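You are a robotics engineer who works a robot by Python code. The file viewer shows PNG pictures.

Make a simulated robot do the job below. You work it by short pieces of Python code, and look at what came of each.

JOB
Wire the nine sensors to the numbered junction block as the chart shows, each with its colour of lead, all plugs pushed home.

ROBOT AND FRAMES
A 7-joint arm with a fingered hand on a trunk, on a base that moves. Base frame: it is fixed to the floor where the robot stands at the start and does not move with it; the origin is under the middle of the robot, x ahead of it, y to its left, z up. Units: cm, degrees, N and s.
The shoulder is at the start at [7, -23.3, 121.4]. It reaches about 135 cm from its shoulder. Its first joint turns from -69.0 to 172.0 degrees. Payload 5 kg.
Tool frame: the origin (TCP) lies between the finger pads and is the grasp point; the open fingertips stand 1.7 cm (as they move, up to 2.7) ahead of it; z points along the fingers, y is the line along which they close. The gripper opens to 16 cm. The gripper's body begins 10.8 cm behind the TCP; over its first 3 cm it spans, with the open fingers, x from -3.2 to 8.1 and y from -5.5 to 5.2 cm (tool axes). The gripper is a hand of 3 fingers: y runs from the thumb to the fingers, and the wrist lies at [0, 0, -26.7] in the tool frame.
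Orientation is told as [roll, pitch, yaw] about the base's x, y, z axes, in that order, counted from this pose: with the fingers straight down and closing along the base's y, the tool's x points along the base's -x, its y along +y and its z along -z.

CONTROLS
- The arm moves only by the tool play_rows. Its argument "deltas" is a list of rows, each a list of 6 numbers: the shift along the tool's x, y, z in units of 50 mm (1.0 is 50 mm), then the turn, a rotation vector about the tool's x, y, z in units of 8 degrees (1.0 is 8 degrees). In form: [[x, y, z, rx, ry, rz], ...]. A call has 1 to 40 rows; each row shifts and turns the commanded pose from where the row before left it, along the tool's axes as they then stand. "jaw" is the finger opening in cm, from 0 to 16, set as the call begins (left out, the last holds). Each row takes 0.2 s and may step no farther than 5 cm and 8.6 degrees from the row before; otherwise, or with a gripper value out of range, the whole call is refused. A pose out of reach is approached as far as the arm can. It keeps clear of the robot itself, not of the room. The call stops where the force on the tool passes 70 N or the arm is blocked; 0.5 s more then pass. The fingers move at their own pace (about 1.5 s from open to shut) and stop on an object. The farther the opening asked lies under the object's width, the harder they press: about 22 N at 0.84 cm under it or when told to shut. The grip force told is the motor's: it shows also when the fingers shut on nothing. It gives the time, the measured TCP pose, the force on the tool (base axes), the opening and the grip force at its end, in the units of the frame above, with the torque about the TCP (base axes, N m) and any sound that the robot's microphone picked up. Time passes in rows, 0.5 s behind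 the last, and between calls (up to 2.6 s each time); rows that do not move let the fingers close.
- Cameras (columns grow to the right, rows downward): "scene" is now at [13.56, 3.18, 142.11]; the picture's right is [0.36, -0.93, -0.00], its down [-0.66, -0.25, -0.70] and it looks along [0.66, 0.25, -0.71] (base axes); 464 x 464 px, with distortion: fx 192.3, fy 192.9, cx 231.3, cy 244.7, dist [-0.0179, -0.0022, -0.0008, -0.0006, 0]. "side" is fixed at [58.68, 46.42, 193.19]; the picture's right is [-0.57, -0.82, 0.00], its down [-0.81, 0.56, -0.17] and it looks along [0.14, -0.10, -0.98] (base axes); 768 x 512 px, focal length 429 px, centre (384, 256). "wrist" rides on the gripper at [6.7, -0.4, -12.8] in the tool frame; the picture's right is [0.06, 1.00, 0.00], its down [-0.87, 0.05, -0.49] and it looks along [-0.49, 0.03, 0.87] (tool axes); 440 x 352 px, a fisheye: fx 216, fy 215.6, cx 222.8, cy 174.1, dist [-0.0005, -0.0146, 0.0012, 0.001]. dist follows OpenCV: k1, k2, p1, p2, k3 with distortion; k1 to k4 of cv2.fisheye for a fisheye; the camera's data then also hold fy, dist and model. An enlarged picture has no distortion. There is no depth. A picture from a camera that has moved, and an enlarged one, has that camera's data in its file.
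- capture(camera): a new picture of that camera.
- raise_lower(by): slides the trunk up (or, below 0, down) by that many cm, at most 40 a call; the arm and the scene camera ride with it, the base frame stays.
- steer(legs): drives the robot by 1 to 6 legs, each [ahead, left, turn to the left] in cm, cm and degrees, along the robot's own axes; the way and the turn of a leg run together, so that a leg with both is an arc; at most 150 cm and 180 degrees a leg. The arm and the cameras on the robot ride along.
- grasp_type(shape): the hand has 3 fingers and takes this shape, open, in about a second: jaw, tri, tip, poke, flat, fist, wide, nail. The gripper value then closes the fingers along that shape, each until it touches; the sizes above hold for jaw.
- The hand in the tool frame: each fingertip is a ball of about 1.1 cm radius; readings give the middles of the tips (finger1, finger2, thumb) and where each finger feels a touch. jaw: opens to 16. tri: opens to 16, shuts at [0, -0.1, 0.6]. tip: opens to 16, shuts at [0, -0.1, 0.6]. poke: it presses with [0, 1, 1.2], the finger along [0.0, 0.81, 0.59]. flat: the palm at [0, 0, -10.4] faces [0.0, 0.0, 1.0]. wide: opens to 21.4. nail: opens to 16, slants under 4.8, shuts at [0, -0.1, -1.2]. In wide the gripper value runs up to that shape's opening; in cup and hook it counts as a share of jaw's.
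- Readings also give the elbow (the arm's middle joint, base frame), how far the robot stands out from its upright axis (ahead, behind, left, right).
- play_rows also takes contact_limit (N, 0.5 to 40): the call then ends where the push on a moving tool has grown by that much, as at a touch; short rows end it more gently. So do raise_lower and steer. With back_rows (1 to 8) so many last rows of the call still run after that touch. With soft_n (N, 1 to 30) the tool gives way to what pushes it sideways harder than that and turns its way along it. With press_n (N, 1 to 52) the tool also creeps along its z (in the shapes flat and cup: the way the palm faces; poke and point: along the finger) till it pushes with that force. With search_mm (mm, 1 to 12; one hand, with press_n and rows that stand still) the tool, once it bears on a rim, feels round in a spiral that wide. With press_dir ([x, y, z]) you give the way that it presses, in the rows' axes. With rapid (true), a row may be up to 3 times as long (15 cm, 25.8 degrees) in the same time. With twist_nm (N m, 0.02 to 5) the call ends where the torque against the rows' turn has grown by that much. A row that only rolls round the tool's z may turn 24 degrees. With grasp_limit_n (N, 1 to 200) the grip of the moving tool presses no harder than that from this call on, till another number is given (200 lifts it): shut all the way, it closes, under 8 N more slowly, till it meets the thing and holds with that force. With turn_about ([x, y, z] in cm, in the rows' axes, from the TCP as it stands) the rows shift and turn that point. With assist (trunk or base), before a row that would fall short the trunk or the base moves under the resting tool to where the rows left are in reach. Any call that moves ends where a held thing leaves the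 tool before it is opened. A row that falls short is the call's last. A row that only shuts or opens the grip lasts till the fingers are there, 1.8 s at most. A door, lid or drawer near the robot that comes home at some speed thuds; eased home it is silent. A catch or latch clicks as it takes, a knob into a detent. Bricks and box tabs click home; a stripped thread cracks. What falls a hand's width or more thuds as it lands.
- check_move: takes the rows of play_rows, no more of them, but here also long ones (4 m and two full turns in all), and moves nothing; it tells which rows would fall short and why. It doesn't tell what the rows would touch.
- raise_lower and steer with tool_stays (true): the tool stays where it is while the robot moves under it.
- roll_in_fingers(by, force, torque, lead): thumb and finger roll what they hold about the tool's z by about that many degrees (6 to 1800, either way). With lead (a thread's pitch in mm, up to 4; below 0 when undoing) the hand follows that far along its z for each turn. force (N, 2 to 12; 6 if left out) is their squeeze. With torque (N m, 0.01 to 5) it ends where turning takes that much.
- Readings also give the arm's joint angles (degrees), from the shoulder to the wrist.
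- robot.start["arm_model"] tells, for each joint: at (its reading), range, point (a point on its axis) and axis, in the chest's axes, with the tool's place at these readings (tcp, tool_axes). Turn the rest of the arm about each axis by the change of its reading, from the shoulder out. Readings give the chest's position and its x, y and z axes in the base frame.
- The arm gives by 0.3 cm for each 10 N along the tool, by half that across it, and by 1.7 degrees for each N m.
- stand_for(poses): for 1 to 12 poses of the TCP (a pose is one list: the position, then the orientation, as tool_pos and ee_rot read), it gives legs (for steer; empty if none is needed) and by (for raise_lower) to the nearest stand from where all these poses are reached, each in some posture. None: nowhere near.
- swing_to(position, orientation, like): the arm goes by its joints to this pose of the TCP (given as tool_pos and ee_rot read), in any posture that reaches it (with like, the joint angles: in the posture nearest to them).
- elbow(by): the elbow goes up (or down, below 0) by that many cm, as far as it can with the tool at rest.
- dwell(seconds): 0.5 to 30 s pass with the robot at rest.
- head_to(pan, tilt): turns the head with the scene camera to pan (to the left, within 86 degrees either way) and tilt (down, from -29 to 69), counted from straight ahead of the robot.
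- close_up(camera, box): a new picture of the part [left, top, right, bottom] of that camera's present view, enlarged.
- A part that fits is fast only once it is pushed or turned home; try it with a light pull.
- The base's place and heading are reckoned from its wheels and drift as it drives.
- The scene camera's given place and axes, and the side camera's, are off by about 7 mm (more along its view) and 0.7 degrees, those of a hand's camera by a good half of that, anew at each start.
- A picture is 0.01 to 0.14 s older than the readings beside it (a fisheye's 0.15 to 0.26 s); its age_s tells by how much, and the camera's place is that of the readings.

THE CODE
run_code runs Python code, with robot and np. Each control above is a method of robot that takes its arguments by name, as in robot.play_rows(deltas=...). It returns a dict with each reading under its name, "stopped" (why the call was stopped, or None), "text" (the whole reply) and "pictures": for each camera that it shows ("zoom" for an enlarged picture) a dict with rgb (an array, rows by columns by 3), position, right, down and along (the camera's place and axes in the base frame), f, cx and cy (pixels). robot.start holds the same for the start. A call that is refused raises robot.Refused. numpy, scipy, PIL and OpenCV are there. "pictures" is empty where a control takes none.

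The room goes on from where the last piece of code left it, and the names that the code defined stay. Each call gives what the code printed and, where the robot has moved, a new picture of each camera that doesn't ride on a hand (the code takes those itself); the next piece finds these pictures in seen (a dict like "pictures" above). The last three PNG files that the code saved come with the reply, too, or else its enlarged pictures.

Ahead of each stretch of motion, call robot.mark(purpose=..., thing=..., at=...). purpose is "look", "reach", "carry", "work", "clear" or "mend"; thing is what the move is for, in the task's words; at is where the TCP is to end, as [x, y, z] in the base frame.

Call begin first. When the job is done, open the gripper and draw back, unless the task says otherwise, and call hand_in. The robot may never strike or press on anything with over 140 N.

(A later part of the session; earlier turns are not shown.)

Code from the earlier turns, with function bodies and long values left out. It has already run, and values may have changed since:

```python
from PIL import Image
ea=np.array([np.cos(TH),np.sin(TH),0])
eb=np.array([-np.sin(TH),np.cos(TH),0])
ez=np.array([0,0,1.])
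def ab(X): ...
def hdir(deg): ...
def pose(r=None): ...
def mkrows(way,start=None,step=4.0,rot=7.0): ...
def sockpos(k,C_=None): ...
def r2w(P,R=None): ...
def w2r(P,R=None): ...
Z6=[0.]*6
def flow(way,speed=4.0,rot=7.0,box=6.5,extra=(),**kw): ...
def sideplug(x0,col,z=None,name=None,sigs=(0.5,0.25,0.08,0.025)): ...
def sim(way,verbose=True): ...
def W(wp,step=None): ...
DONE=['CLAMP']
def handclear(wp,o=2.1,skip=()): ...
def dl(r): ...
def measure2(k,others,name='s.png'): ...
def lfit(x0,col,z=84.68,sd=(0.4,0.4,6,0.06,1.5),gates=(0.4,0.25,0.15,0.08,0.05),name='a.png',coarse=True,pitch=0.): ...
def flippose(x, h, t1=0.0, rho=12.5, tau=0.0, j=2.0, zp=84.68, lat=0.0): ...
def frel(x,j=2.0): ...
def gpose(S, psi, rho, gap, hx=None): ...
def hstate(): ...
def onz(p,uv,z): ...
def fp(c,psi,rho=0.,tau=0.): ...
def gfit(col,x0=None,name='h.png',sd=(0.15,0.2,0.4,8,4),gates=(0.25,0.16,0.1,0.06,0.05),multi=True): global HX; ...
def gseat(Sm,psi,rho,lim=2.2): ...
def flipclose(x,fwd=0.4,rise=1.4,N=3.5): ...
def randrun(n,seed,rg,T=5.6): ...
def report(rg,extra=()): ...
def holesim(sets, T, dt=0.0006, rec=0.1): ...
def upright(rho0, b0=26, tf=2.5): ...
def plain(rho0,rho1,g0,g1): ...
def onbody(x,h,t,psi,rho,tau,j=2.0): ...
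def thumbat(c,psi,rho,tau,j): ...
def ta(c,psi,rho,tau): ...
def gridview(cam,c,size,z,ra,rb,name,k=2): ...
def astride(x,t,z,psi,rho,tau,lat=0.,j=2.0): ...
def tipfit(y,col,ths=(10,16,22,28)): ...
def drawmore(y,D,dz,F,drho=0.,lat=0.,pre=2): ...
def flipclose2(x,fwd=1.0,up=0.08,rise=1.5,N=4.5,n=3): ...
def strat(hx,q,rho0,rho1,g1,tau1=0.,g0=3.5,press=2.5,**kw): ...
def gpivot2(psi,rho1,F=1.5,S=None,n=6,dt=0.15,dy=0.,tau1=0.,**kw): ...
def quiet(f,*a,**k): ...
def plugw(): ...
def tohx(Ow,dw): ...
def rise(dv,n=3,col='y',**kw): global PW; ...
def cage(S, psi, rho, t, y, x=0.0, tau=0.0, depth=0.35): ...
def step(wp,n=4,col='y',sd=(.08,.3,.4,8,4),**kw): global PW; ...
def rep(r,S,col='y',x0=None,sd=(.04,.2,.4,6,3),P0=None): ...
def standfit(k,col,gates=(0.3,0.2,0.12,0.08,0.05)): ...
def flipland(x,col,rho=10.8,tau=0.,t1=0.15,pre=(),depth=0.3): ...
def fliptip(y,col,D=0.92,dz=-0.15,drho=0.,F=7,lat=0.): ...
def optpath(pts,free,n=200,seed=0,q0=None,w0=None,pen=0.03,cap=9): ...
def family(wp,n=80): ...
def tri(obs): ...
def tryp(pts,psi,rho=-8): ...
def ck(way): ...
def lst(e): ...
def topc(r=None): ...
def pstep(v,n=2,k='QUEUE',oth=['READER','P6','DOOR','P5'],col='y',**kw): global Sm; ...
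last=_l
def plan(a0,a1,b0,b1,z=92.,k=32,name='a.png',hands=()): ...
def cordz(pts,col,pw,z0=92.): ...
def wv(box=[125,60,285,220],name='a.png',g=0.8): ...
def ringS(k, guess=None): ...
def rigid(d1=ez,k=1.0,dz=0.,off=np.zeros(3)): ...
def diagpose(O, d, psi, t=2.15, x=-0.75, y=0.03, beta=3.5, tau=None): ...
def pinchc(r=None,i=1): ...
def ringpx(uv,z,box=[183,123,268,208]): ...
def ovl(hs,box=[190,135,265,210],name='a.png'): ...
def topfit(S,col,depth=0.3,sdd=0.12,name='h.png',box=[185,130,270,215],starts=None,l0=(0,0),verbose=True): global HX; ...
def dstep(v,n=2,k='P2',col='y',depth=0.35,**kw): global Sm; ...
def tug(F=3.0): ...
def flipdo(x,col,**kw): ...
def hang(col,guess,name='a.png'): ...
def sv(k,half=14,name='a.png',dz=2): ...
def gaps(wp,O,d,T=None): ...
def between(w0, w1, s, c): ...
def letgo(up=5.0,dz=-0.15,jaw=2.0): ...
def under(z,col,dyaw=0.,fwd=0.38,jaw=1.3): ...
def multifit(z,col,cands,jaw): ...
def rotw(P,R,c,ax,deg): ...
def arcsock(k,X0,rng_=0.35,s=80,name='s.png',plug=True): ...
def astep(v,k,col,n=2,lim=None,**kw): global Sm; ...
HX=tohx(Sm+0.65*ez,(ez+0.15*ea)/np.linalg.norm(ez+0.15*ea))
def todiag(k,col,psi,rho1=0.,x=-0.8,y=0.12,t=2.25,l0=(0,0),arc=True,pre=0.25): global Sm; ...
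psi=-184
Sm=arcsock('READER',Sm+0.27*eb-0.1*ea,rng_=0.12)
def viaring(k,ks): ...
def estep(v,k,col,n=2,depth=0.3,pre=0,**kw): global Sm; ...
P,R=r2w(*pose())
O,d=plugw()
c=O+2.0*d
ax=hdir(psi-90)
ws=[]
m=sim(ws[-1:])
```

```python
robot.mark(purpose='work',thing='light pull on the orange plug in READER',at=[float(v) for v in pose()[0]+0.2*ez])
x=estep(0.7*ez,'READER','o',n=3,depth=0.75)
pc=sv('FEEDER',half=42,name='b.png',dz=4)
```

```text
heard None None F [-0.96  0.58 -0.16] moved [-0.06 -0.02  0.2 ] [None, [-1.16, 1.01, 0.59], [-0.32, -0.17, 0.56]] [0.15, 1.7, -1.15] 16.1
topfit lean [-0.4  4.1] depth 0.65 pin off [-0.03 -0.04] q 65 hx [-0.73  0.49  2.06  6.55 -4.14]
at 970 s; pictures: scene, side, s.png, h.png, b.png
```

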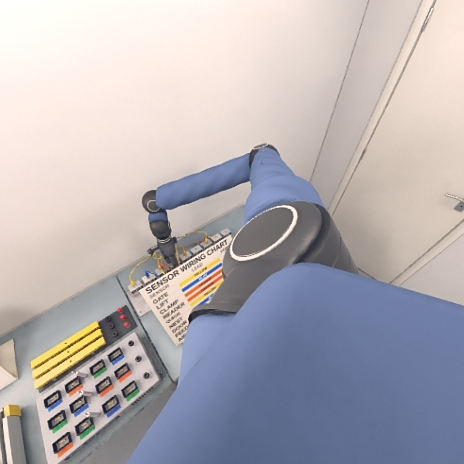

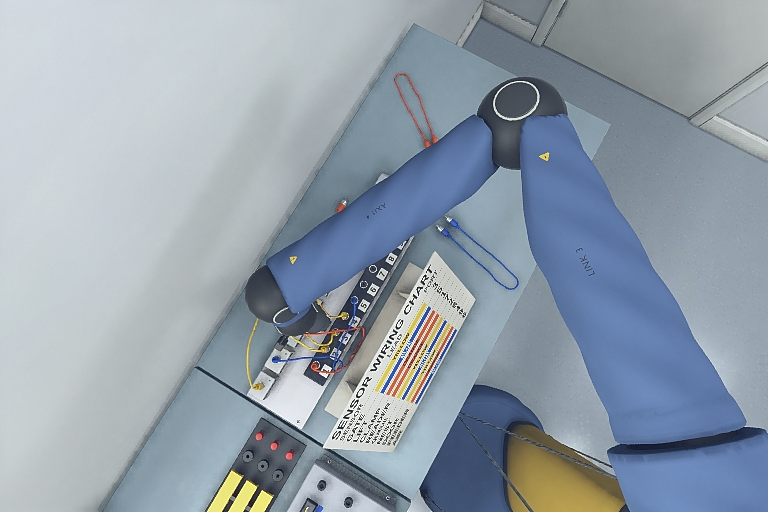

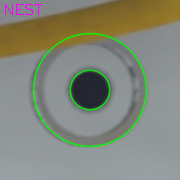

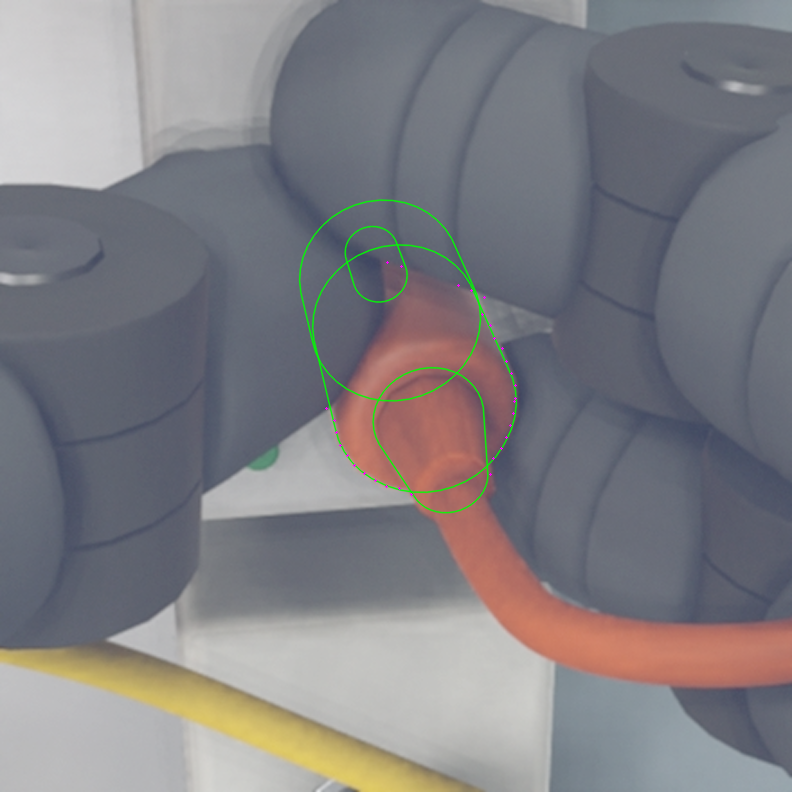

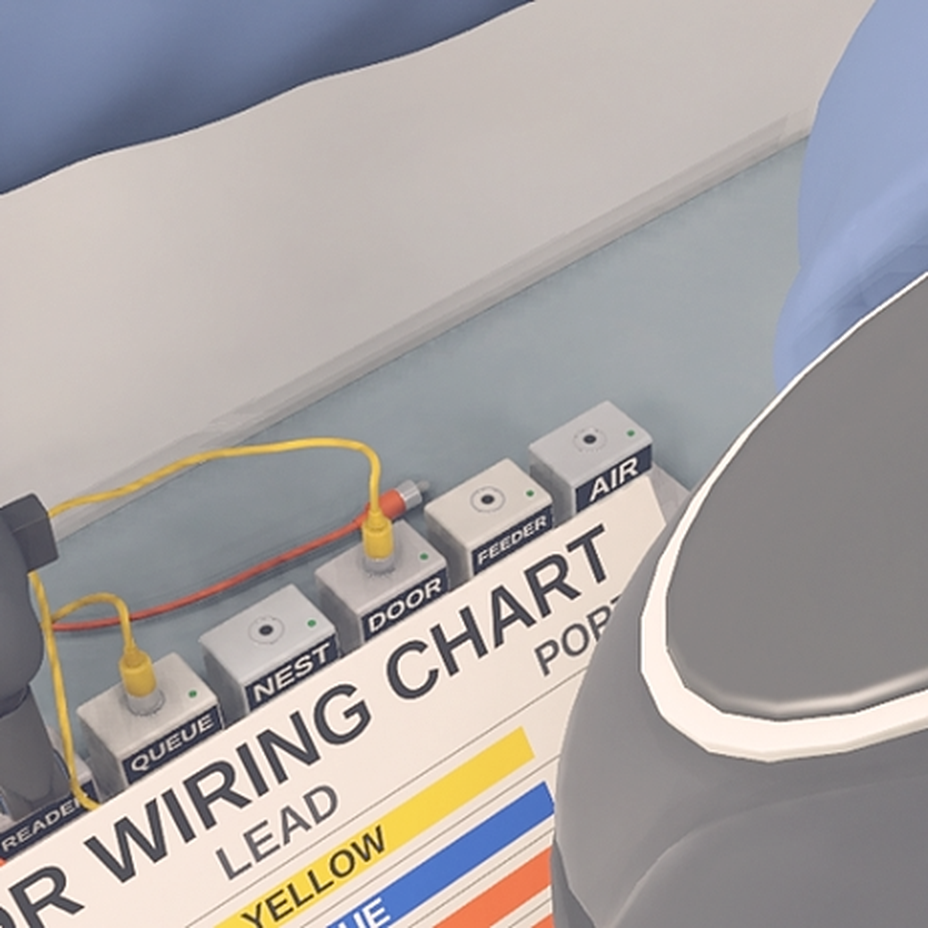

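```python
x=estep(0.25*ez,'READER','o',n=1,depth=0.7)
Xf=onz(pc,np.array([418,490])/2,84.72);Xb=onz(pc,np.array([355,520])/2,84.72);print(ab(Xf),ab(Xb))
v=ab(Xf-Xb);x2=np.r_[ab(Xf)[:2],np.degrees(np.arctan2(v[1],v[0]))];print(x2)
im=plan(84,110,-22,26,z=85,k=20,name='a.png')
```

```text
heard None None F [-0.07  1.28 -3.62] moved [ 0.06 -0.16  0.06] [None, [-1.09, 0.98, 0.59], [-0.33, -0.31, 0.53]] [0.15, 1.7, -1.15] 15.8
topfit lean [-0.5  1.9] depth 0.74 pin off [-0.05 -0.03] q 59 hx [-0.75  0.5   2.2   6.69 -2.08]
[98.7  -5.7  84.72] [99.09 -1.62 84.72]
[ 98.7   -5.7  -95.56]
at 971 s; pictures: scene, side, s.png, h.png, a.png
```

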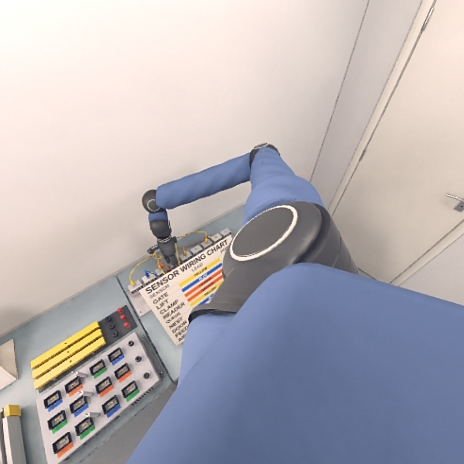

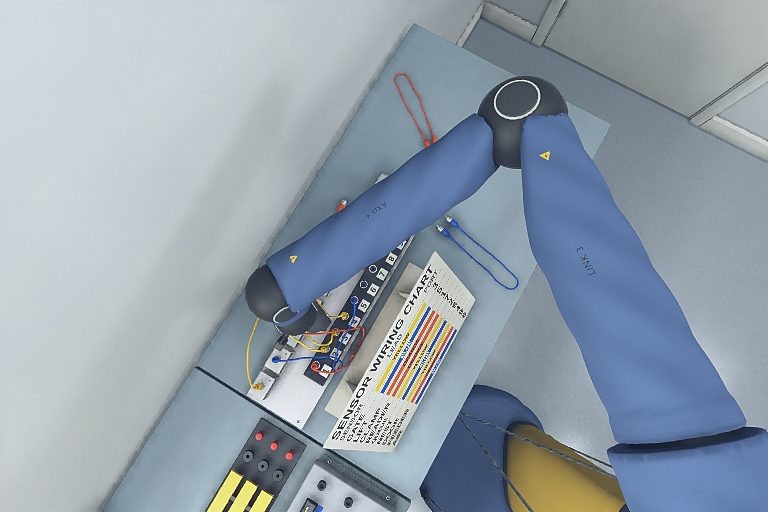

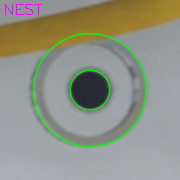

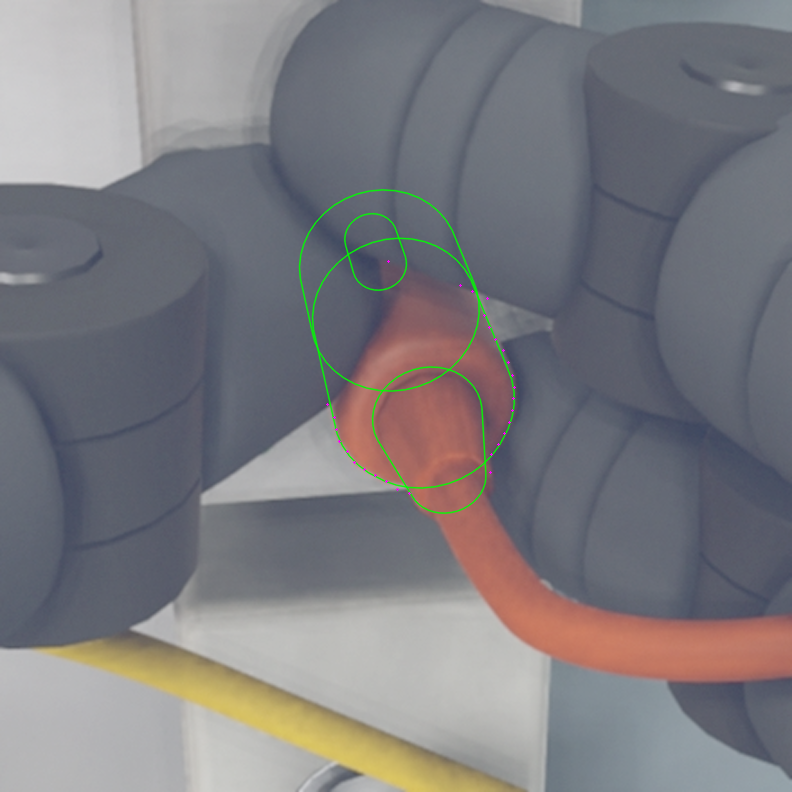

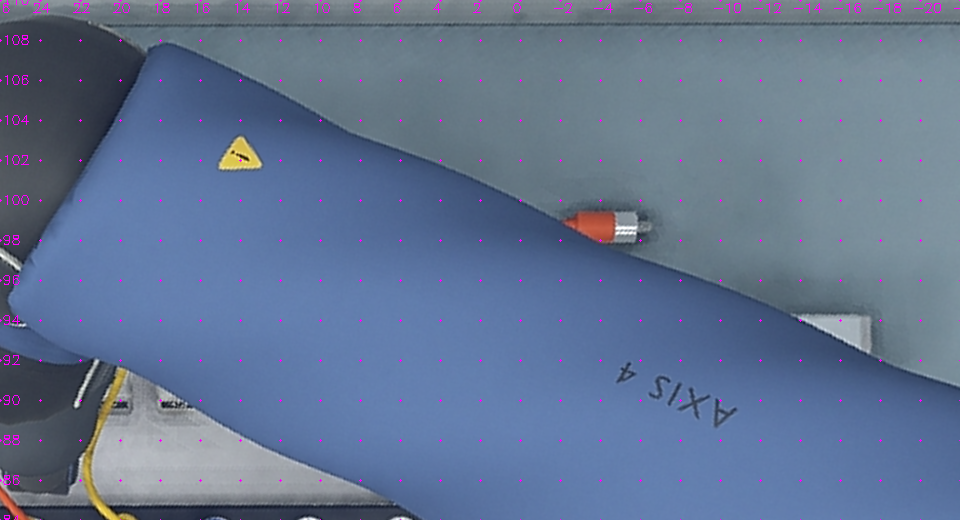

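```python
DONE.append('READER')
x2=sideplug(np.array([98.65,-5.9,-91.]),'o');P,R=r2w(*pose())
def fo(x,h,db=0.,**kw): w=flippose(x,h,**kw);return (w[0]+db*hdir(x[2]),w[1])
way=[(P+5*ez,R),(P+10*ez+0.5*ea,R),fp((96,10,105),-145,-3,10),fp((99,-5,103.5),-105,5,6),fo(x2,9,db=5.5,rho=11),fo(x2,3.0,db=4.0,rho=11),fo(x2,1.3,db=1.5,rho=11),flippose(x2,1.0,rho=11)]
print(sim(way));[print(handclear(w,2.0)) for w in way[1:]+[flippose(x2,-0.5,rho=11)]]
```

```text
side fit [  98.35   -5.93 -100.99] 66.9
    [91. 23. 98.] [ 53.  74. -69. 115. -78. -22. 159.] m 6 chart 11.3 wall 15.9
    [ 91.  23. 103.] [ 57.  75. -67. 117. -83. -19. 161.] m 1 chart 12.2 wall 15.9
    [ 96.  10. 106.] [ 58.  82. -67. 111. -84. -18. 110.] m -0 chart 13.8 wall 12.3
    [ 99.  -5. 104.] [ 56.  89. -69.  97. -77. -10.  51.] m 2 chart 18.5 wall 8.2
    [98. -9. 96.] [ 52.  84. -73.  88. -77. -12.  42.] m 7 chart 21.3 wall 5.3
    [98. -8. 90.] [ 49.  80. -75.  85. -72. -13.  42.] m 10 chart 21.6 wall 4.9
    [98. -5. 88.] [ 49.  78. -75.  84. -72. -14.  44.] m 12 chart 20.3 wall 4.3
    [99. -4. 88.] [ 50.  77. -75.  84. -72. -14.  45.] m 12 chart 20.0 wall 3.9
(-0.0014744285298100436, 11.338768731796431, 3.926256927924669, 0.0030007683969496195)
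sens 10.9 block 14.2 wall 13.6 table 17.6 plug 5.6 READER
sens 13.9 block 18.9 wall 9.3 table 19.9 plug 10.0 QUEUE
sens 13.0 block 19.8 wall 8.4 table 18.3 plug 9.9 DOOR
sens 4.7 block 13.2 wall 8.1 table 9.7 plug 6.5 DOOR
sens 2.7 block 11.5 wall 7.8 table 3.7 plug 4.9 DOOR
sens 3.1 block 11.9 wall 7.3 table 2.0 plug 4.5 DOOR
sens 3.4 block 12.2 wall 7.0 table 1.7 plug 3.7 DOOR
sens 3.3 block 12.2 wall 7.0 table 0.2 plug 2.4 DOOR
at 971 s; pictures: 2649_zoom.png
```

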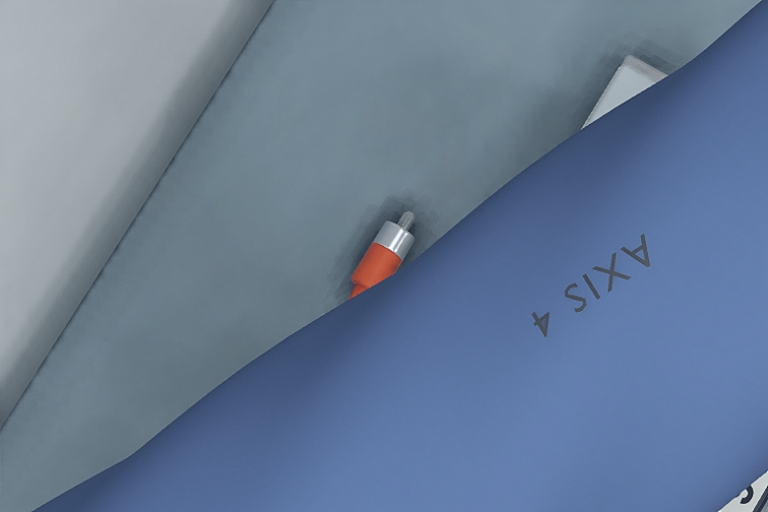

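```python
x2=np.array([98.65,-5.9,-92.]);c=P+R@np.array([0,0.2,0.6])
way=[(P+5*ez,R),fp((ab(c)[0]+0.6,ab(c)[1],102.3),-180,-12,3),fp((96,10,104.5),-145,-7,13),fp((99,-5,103),-102,3,9),fo(x2,9,db=5.5,rho=11,tau=3),fo(x2,3.0,db=4.0,rho=11),fo(x2,1.3,db=1.5,rho=11),flippose(x2,1.0,rho=11)]
m=sim(way);assert m[0]>1 and m[2]>3
robot.mark(purpose='clear',thing='orange plug in READER',at=[float(v) for v in pose()[0]+5*ez])
letgo(dz=-0.15)
robot.mark(purpose='reach',thing="orange lead's other plug",at=[float(v) for v in w2r(*way[-1])[0]])
r=flow([W(w) for w in way[1:-3]]+[W(way[-3],2.5),W(way[-2],1.5),W(way[-1],1.0)],extra=[Z6])
x=lfit(x2,'o',z=84.72,sd=(.5,.5,6,.25,.3));o=frel(x);Image.fromarray(robot.capture(camera='wrist')['pictures']['wrist']['rgb']).resize((1100,880),Image.LANCZOS).save('b.png')
```

```text
[91. 23. 98.] [ 53.  74. -69. 115. -78. -22. 159.] m 6 chart 11.3 wall 15.9
    [ 91.  23. 103.] [ 57.  74. -68. 119. -84. -25. 160.] m -0 chart 11.7 wall 16.9
    [ 96.  10. 105.] [ 56.  84. -68. 114. -79. -23. 110.] m 1 chart 12.9 wall 13.3
    [ 99.  -5. 104.] [ 54.  91. -70. 100. -70. -11.  48.] m 7 chart 17.2 wall 9.1
    [99. -9. 96.] [ 51.  86. -73.  91. -72. -14.  35.] m 12 chart 20.8 wall 7.1
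    [99. -8. 90.] [ 49.  81. -75.  86. -70. -14.  33.] m 13 chart 21.3 wall 5.3
    [99. -5. 88.] [ 49.  79. -75.  85. -70. -15.  35.] m 14 chart 20.0 wall 5.1
    [99. -4. 88.] [ 49.  78. -75.  86. -71. -16.  36.] m 13 chart 19.6 wall 4.9
Traceback (most recent call last):
  File "code545", line 3, in <module>
    m=sim(way);assert m[0]>1 and m[2]>3
                      ^^^^^^^^^^^^^^^^^
AssertionError
at 971 s; pictures: none, as the robot has not moved
```

```python
way[1]=fp((ab(c)[0]+0.6,ab(c)[1]-0.3,102.3),-178,-9,-7)
m=sim(way);assert m[0]>1 and m[2]>3
robot.mark(purpose='clear',thing='orange plug in READER',at=[float(v) for v in pose()[0]+5*ez])
letgo(dz=-0.15)
robot.mark(purpose='reach',thing="orange lead's other plug",at=[float(v) for v in w2r(*way[-1])[0]])
r=flow([W(w) for w in way[1:-3]]+[W(way[-3],2.5),W(way[-2],1.5),W(way[-1],1.0)],extra=[Z6])
x=lfit(x2,'o',z=84.72,sd=(.5,.5,6,.25,.3));o=frel(x);Image.fromarray(robot.capture(camera='wrist')['pictures']['wrist']['rgb']).resize((1100,880),Image.LANCZOS).save('b.png')
```

```text
[91. 23. 98.] [ 53.  74. -69. 115. -78. -22. 159.] m 6 chart 11.3 wall 15.9
    [ 91.  23. 103.] [ 53.  80. -66. 118. -71. -16. 149.] m 10 chart 12.1 wall 16.7
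    [ 96.  10. 105.] [ 56.  84. -67. 114. -79. -23. 110.] m 5 chart 13.6 wall 13.3
    [ 99.  -5. 104.] [ 53.  91. -69. 100. -70. -11.  48.] m 7 chart 17.2 wall 9.1
    [99. -9. 96.] [ 50.  86. -72.  91. -72. -14.  35.] m 12 chart 20.8 wall 7.1
    [99. -8. 90.] [ 48.  81. -74.  86. -70. -14.  33.] m 13 chart 21.3 wall 5.3
    [99. -5. 88.] [ 48.  79. -74.  85. -70. -15.  35.] m 14 chart 20.0 wall 5.0
    [99. -4. 88.] [ 48.  78. -74.  86. -71. -16.  36.] m 13 chart 19.6 wall 4.9
let go None [0.8  0.29 0.3 ] None None
rows 29
t 978.7 stopped: None
  tool_pos [91.39, 37.36, 87.53] | ee_rot [-11.1, -0.3, 22.7] | ft_force [-0.2, 0.1, 0.2] | torque [0.04, 0.04, -0.01] | opening 2.05 | grip_force 0.1 | fingertips [[1.47, 2.06, 0.61], [-1.53, 2.11, 0.67], [0.07, -2.14, 0.55]] | joint angles [48.2, 78.1, -74.1, 86.4, -70.6, -15.9, 36.6] | elbow [68.27, 10.83, 142.48]
  * joints allow a turn about the tool's z of [140.0, -210.0]
   pinch ab [99.53 -3.79 87.03] psi 152.6 tilt -5.1 roll -12.7 elbow ab [ 67. -18. 142.] chart 19.6 wall 5.2
lfit [ 98.48  -5.48 -89.66  84.62   0.  ] n 146 q 143 rms 0.004
   t/lat/up  thumb [-0.33 -0.24  2.81] f1 [3.88 1.08 1.94] f2 [ 3.77 -1.92  1.93]  yaw err -2.6
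at 979 s; pictures: scene, side, a.png, b.png
```

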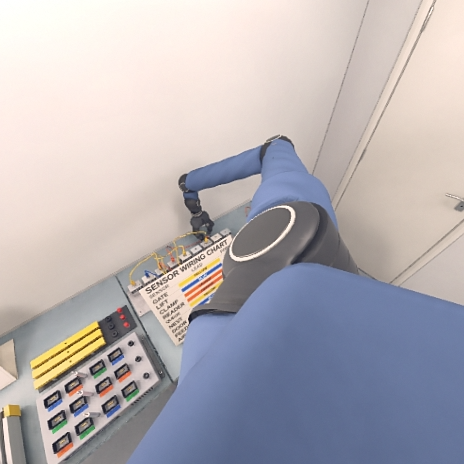

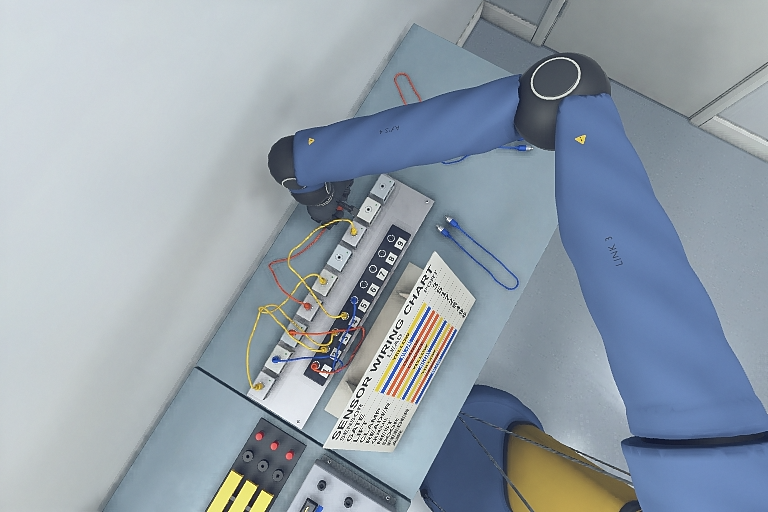

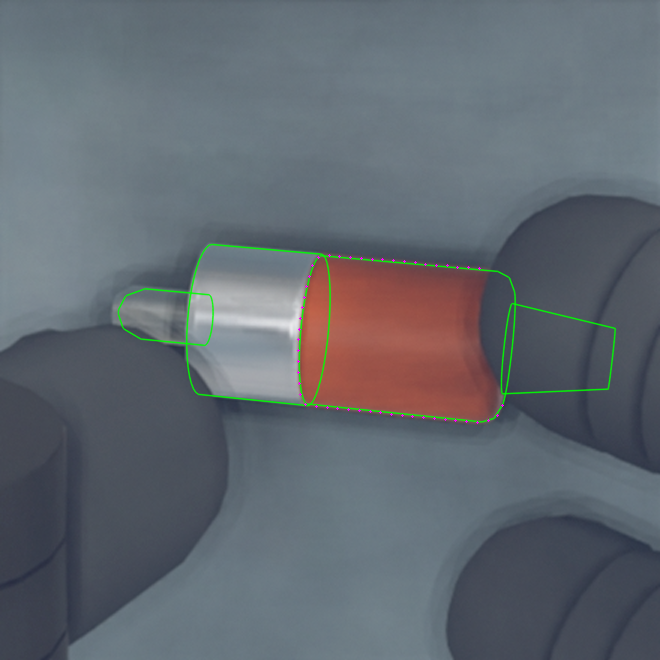

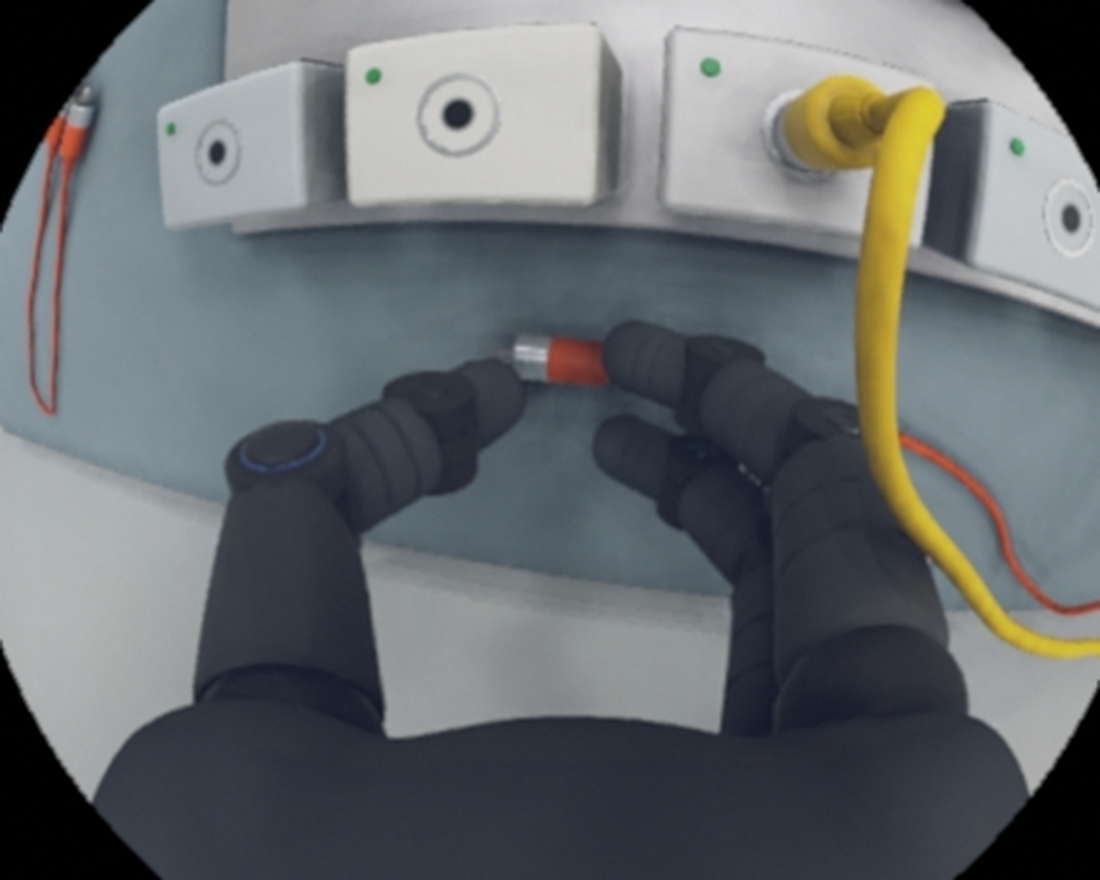

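```python
x=lfit(x,'o',z=84.68,sd=(.5,.5,6,.05,.3),coarse=False)
y,o,z,good=flipdo(x,'o');print(last['ft_force'])
```

```text
lfit [ 98.46  -5.47 -89.74  84.67   0.03] n 146 q 143 rms 0.004
landed None F [ 0.18 -0.47  4.03]
   touch [None, None, array([98.59, -5.49, 85.55])] tips [array([96.97, -1.29, 85.66]), array([99.97, -1.22, 85.58]), array([98.41, -5.39, 86.5 ])]
lfit [ 98.57  -5.64 -90.05  84.76   0.65] n 174 q 159 rms 0.008
   t/lat/up  thumb [0.2  0.09 1.77] f1 [4.34 1.63 0.98] f2 [ 4.39 -1.37  0.94]  yaw err 0.6
ok True
draw None F fwd -0.4 lat -1.0 up 7.9
   touch [None, None, array([98.45, -5.74, 85.67])] tips [array([97.  , -2.09, 85.59]), array([100.  ,  -2.02,  85.51]), array([98.49, -6.14, 86.5 ])]
lfit [ 98.56  -5.82 -85.46  84.71 -33.41] n 156 q 144 rms 0.007
   t/lat/up  thumb [0.63 0.08 1.68] f1 [ 3.71  1.29 -1.36] f2 [ 3.54 -1.7  -1.29]  yaw err -3.9
good True
[0.7, 0.8, 7.9]
at 983 s; pictures: scene, side, a.png
```

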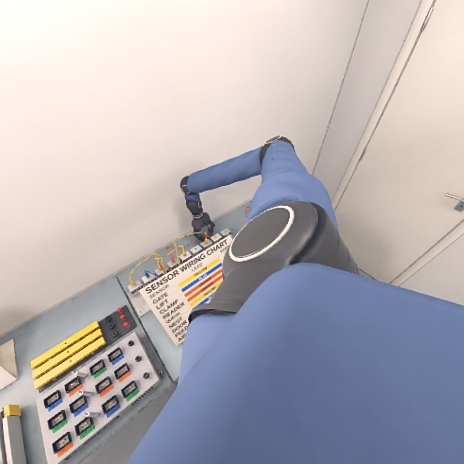

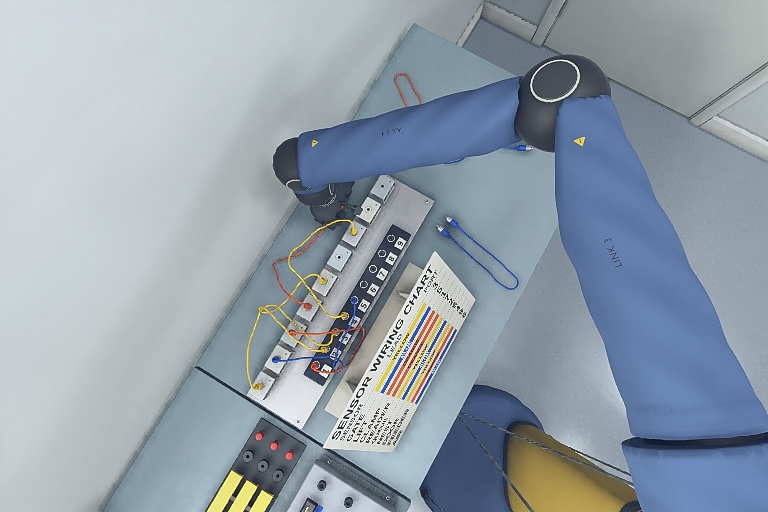

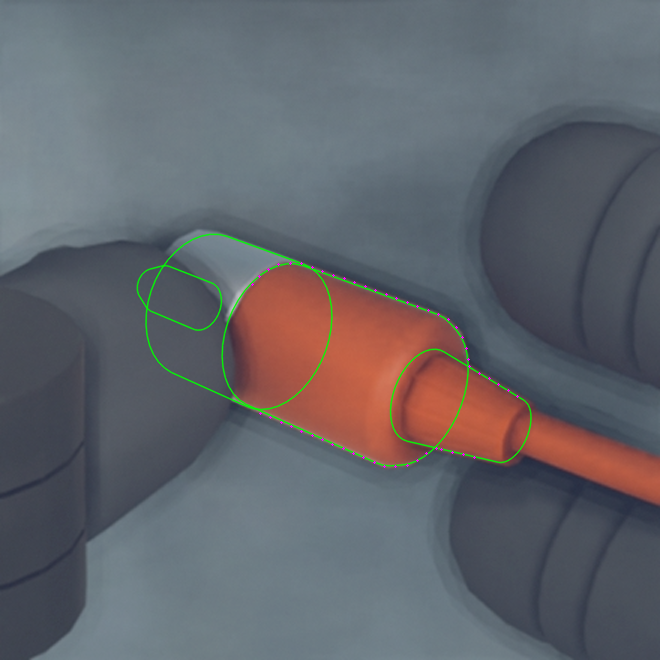

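```python
r=flipclose(z)
try: hx=gfit('o',x0=[0,0.2,2.1,27,0],sd=(.15,.25,.5,10,5))
except ValueError: print('no fit');wv()
```

```text
shut None [ 0.56  0.73 -0.1 ] 0.45 3.4 [[1.49, 0.45, 0.57], [-1.45, 0.36, 0.58], [0.05, -2.03, 0.39]] [[0.71, 0.32, 0.42], [-0.75, 0.2, 0.54], [0.07, -1.15, 0.89]]
gfit [ 0.03 -0.06  2.37 25.6  -3.49] pin end [-0.15 -1.34  3.27] n 78 q 72 rms 0.008 sd [0.04 0.05 0.1  1.56 1.12] t of pads [2.71 2.48 1.71] gaps [-0.1  -0.08  0.11]
at 985 s; pictures: scene, side, h.png
```

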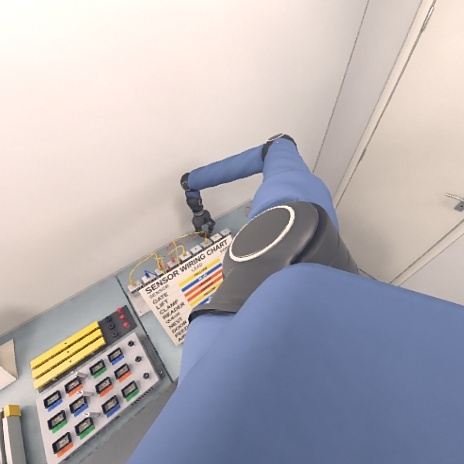

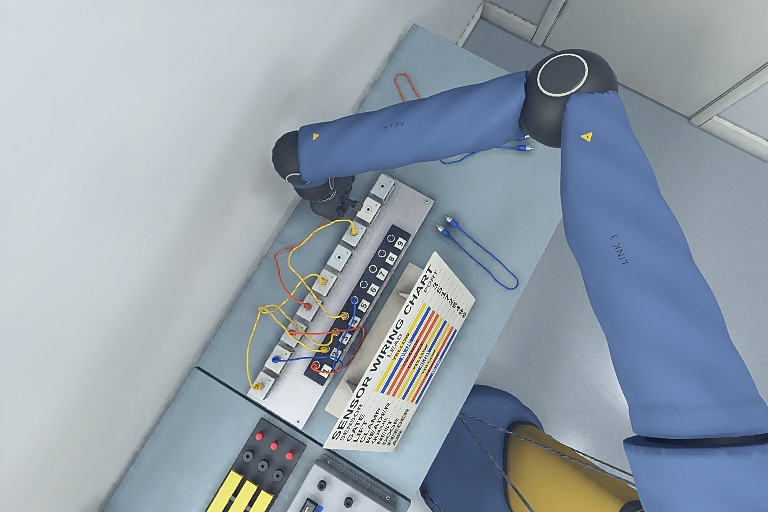

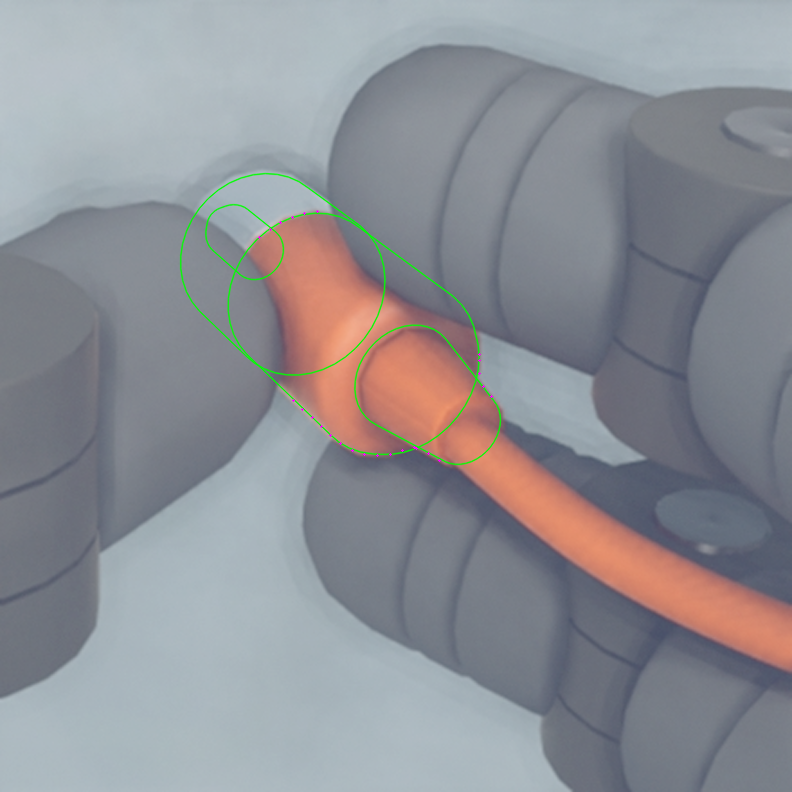

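```python
P,R=r2w(*pose());S=sockpos('P7');print(ab(S))
pre=[(P+3*ez-2.5*eb+0.5*ea,R),fp((101.5,-7,96),-92,8,7),fp((102,-2,102),-100,2,12),fp((99.5,8,103.5),-118,-3,12),fp((93,12,102.5),-135,-5,8)]
for ps,rh in ((-110,-25),(-120,-25),(-125,-20),(-135,-15),(-150,-10),(-165,-8)):
    w=[gpose(S+3*ea+2*eb,ps,rh,6),gpose(S,ps,rh,2),gpose(S,ps,rh,-0.4)];m=sim(pre+w,verbose=False);print(ps,rh,np.round(m,1),handclear(w[-1],0.4))
print(sim(pre));[print(handclear(w,0.4)) for w in pre]
```

```text
[82.93  6.27 87.39]
-110 -25 [8.2 4.  4.8 0. ] sens 3.5 block 1.3 wall 24.2 table 5.7 plug 5.0 P5
-120 -25 [8.2 2.3 4.8 0. ] sens 3.3 block 1.3 wall 23.9 table 5.7 plug 5.0 P5
-125 -20 [8.2 2.6 4.8 0. ] sens 3.0 block 1.4 wall 23.3 table 5.7 plug 4.5 P5
-135 -15 [8.2 3.1 4.8 0. ] sens 2.5 block 1.5 wall 22.5 table 5.5 plug 4.5 P5
-150 -10 [8.2 3.9 4.8 0. ] sens 1.9 block 1.5 wall 21.5 table 5.4 plug 4.9 DOOR
-165 -8 [8.2 4.1 4.8 0. ] sens 1.7 block 1.5 wall 21.1 table 5.3 plug 3.7 DOOR
    [99. -7. 91.] [ 49.  81. -73.  86. -72. -14.  31.] m 12 chart 22.2 wall 4.8
    [101.  -7.  97.] [ 50.  86. -71.  91. -68. -14.  34.] m 14 chart 22.3 wall 5.8
    [102.  -2. 103.] [ 53.  89. -68.  99. -68. -14.  46.] m 16 chart 22.4 wall 6.5
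    [ 99.   8. 104.] [ 54.  85. -66. 107. -74. -18.  75.] m 10 chart 20.1 wall 7.7
    [ 93.  12. 103.] [ 53.  84. -67. 115. -76. -18. 100.] m 8 chart 14.1 wall 11.5
(8.17862859670209, 14.117693108157628, 4.771584660328585, 0.004254193617693147)
sens 3.3 block 12.4 wall 7.5 table 5.0 plug 4.9 DOOR
sens 7.9 block 16.7 wall 7.2 table 10.8 plug 8.3 DOOR
sens 12.9 block 20.6 wall 6.5 table 16.7 plug 10.3 DOOR
sens 13.3 block 20.3 wall 7.9 table 18.3 plug 10.9 DOOR
sens 11.3 block 15.7 wall 13.1 table 17.5 plug 6.0 QUEUE
at 985 s; pictures: none, as the robot has not moved
```

```python
psi=-147;rho=-11
car=pre+[gpose(S+3.5*ea+2.5*eb,psi,rho,7.5),gpose(S+0.5*ea+0.3*eb,psi,rho,3.0),gpose(S,psi,rho,1.2)]
m=sim(car);assert m[0]>3 and m[1]>2.5;[print(handclear(w,0.4)) for w in car[-3:]]
robot.mark(purpose='carry',thing='orange plug from READER to port 7',at=[float(v) for v in w2r(*gpose(S,psi,rho,0))[0]])
r=flow([W(w) for w in car[:-2]]+[W(car[-2],2.0),W(car[-1],1.0)],speed=3.0,rot=6.5,extra=[Z6]);print(r.get('touch'),r['fingertips'])
hx=gfit('o',multi=False);OTH=['P6','P8','P9','NEST','FEEDER'];Sm=measure2('P7',OTH);Image.fromarray(robot.capture(camera='wrist')['pictures']['wrist']['rgb']).resize((1100,880),Image.LANCZOS).save('a.png')
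```

```text
[99. -7. 91.] [ 49.  81. -73.  86. -72. -14.  31.] m 12 chart 22.2 wall 4.8
    [101.  -7.  97.] [ 50.  86. -71.  91. -68. -14.  34.] m 14 chart 22.3 wall 5.8
    [102.  -2. 103.] [ 53.  89. -68.  99. -68. -14.  46.] m 16 chart 22.4 wall 6.5
    [ 99.   8. 104.] [ 54.  85. -66. 107. -74. -18.  75.] m 10 chart 20.1 wall 7.7
    [ 93.  12. 103.] [ 53.  84. -67. 115. -76. -18. 100.] m 8 chart 14.1 wall 11.5
    [87.  9. 99.] [ 46.  94. -73. 117. -53.  -9. 104.] m 15 chart 8.2 wall 17.2
    [84.  7. 94.] [ 42.  95. -77. 117. -45. -11. 101.] m 27 chart 4.7 wall 22.3
    [84.  7. 92.] [ 41.  95. -79. 116. -43. -11. 101.] m 28 chart 3.9 wall 24.3
sens 7.2 block 9.5 wall 18.2 table 13.3 plug 4.9 QUEUE
sens 4.0 block 4.9 wall 21.2 table 8.8 plug 5.4 P5
sens 3.1 block 3.1 wall 21.7 table 7.0 plug 5.1 P5
rows 28
t 991.1 stopped: None
  tool_pos [73.23, 40.18, 92.28] | ee_rot [10.9, 3.6, -32.2] | ft_force [1.1, -0.2, -0.5] | torque [0.0, 0.02, -0.02] | opening 0.47 | grip_force 3.6 | fingertips [[1.49, 0.45, 0.57], [-1.45, 0.36, 0.58], [0.05, -2.03, 0.39]] | joint angles [37.4, 95.1, -75.4, 116.8, -41.9, -11.4, 100.8] | elbow [62.26, 0.1, 153.32]
  * mean force [-0.15, -0.14, 0.01]
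  * touch [[0.61, 0.28, 0.39], [-0.7, 0.15, 0.45], [-0.01, -0.97, 0.92]]
  * joints allow a turn about the tool's z of [70.0, -270.0]
   pinch ab [83.9   6.05 91.7 ] psi 97.9 tilt 7.9 roll 5.7 elbow ab [ 57. -25. 153.] chart 3.7 wall 24.5
[[0.61, 0.28, 0.39], [-0.7, 0.15, 0.45], [-0.01, -0.97, 0.92]] [[1.49, 0.45, 0.57], [-1.45, 0.36, 0.58], [0.05, -2.03, 0.39]]
gfit [ 0.03 -0.03  2.4  24.26 -2.94] pin end [-0.13 -1.26  3.33] n 70 q 61 rms 0.012 sd [0.04 0.04 0.1  1.48 1.13] t of pads [2.7  2.51 1.77] gaps [-0.1  -0.08  0.15]
   P7 off [-0.04  0.19] q 0.36
   P6 off [-0.04  0.18] q 0.72
   P8 off [0.14 0.57] q 0.03
   P9 off [-0.04  0.17] q 0.57
   NEST off [ 0.36 -0.6 ] q 0.10
   FEEDER off [-0.06  0.2 ] q 0.57
socket shift [-0.02  0.08 -0.12] rot [-0.02  0.13  0.15] sd [0.02 0.01 0.04] px 0.7 ['P7', 'P6', 'P9', 'FEEDER']
pin end - socket [0.04 0.03 1.2 ]
at 991 s; pictures: scene, side, h.png, s.png, a.png
```

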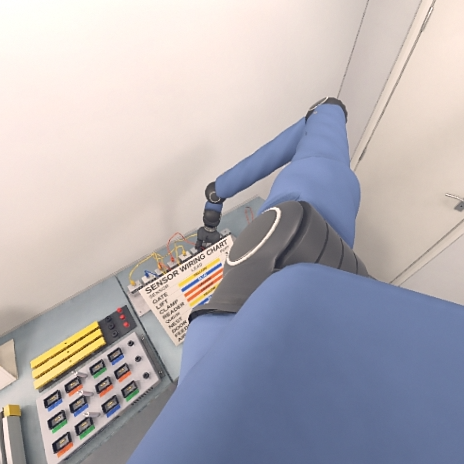

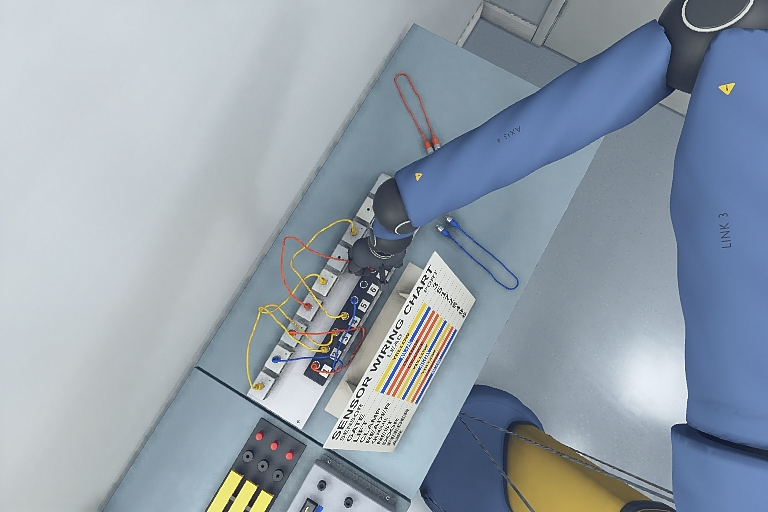

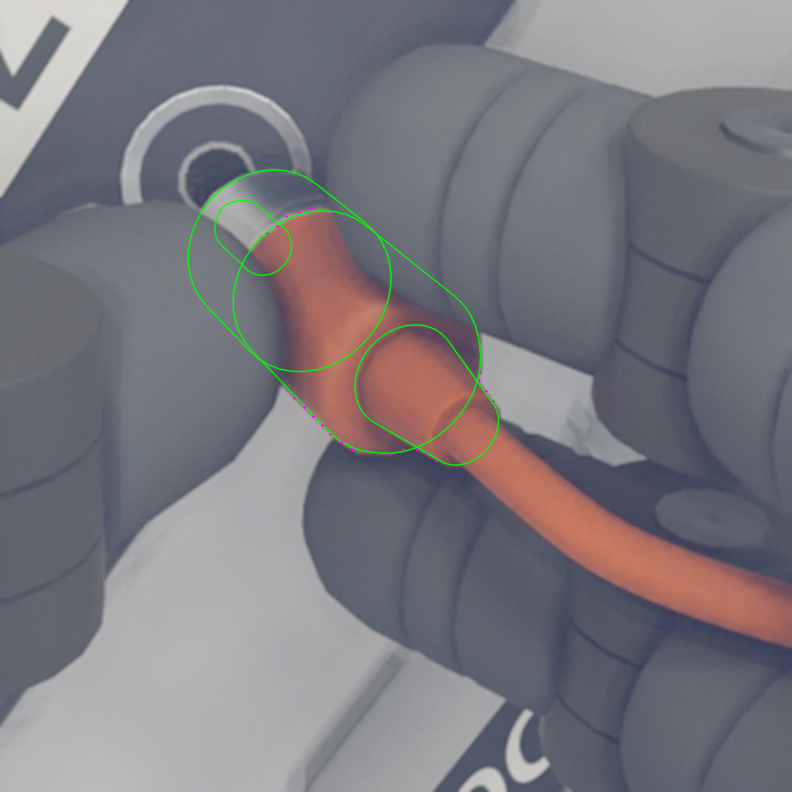

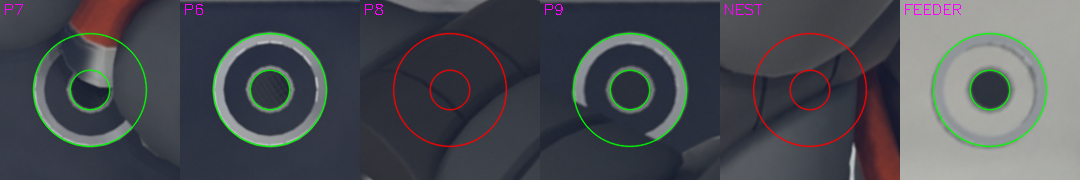

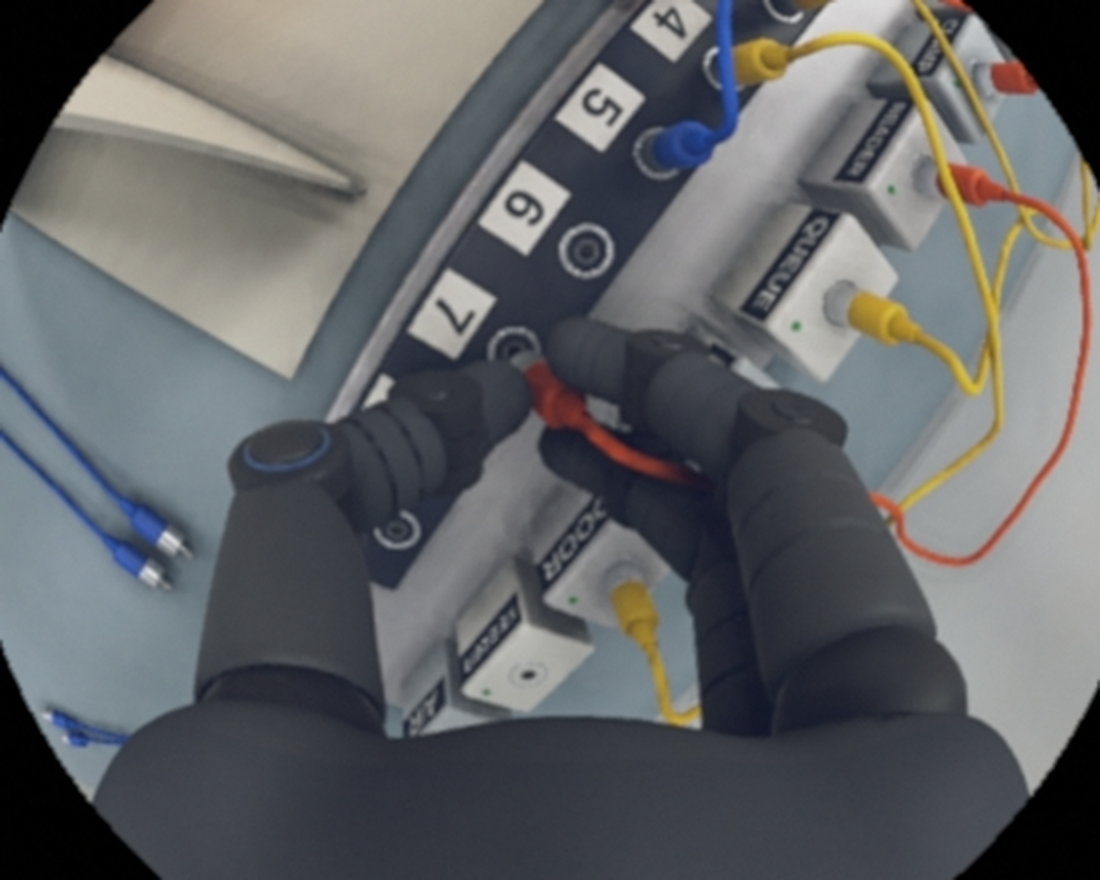

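```python
robot.mark(purpose='work',thing='orange plug into port 7',at=[float(v) for v in w2r(*gpose(Sm,psi,rho,-0.8))[0]])
e=gseat(Sm,psi,rho,lim=2.6);Sm=quiet(measure2,'P7',OTH);rep(last,Sm,'o')
```

```text
t 993.9 stopped: stopped in row 11: the force on the tool changed by as much as was asked; the commanded pose now lies on the row's line, as far along as the tool got
  tool_pos [73.07, 40.09, 90.91] | ee_rot [11.0, 3.2, -32.2] | ft_force [-0.8, 0.5, -0.6] | torque [0.01, 0.0, 0.0] | opening 0.48 | grip_force 3.0 | fingertips [[1.49, 0.45, 0.57], [-1.45, 0.36, 0.58], [-0.02, -1.95, 0.36]] | joint angles [36.6, 94.3, -76.0, 116.0, -40.7, -12.3, 100.1] | elbow [63.14, 0.63, 152.4]
  * touch [[0.72, 0.17, 0.47], [-0.73, 0.24, 0.55], [0.03, -0.95, 0.82]]
  * joints allow a turn about the tool's z of [70.0, -270.0]
  * stopped in row 11 the force on the tool changed by as much as was asked; the commanded pose now lies on the row's line, as far along as the tool got
   pinch ab [83.72  6.04 90.33] psi 97.9 tilt 7.5 roll 5.9 elbow ab [ 58. -25. 152.] chart 3.4 wall 24.6
pin tip - socket [-0.12  0.   -0.18] force [-0.51  0.79 -0.6 ]
heard None stopped in row 11: the force on the tool changed b F [-0.51  0.79 -0.6 ] z 90.91 hx [ 0.03  0.03  2.25 23.66 -1.9 ] pin [ 0.17  0.02 -0.05] lean [11.2  5.8] tips y [0.45, 0.36, -1.95] g 3.0 th [0.03, -0.95, 0.82]
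at 994 s; pictures: scene, side, s.png, h.png
```

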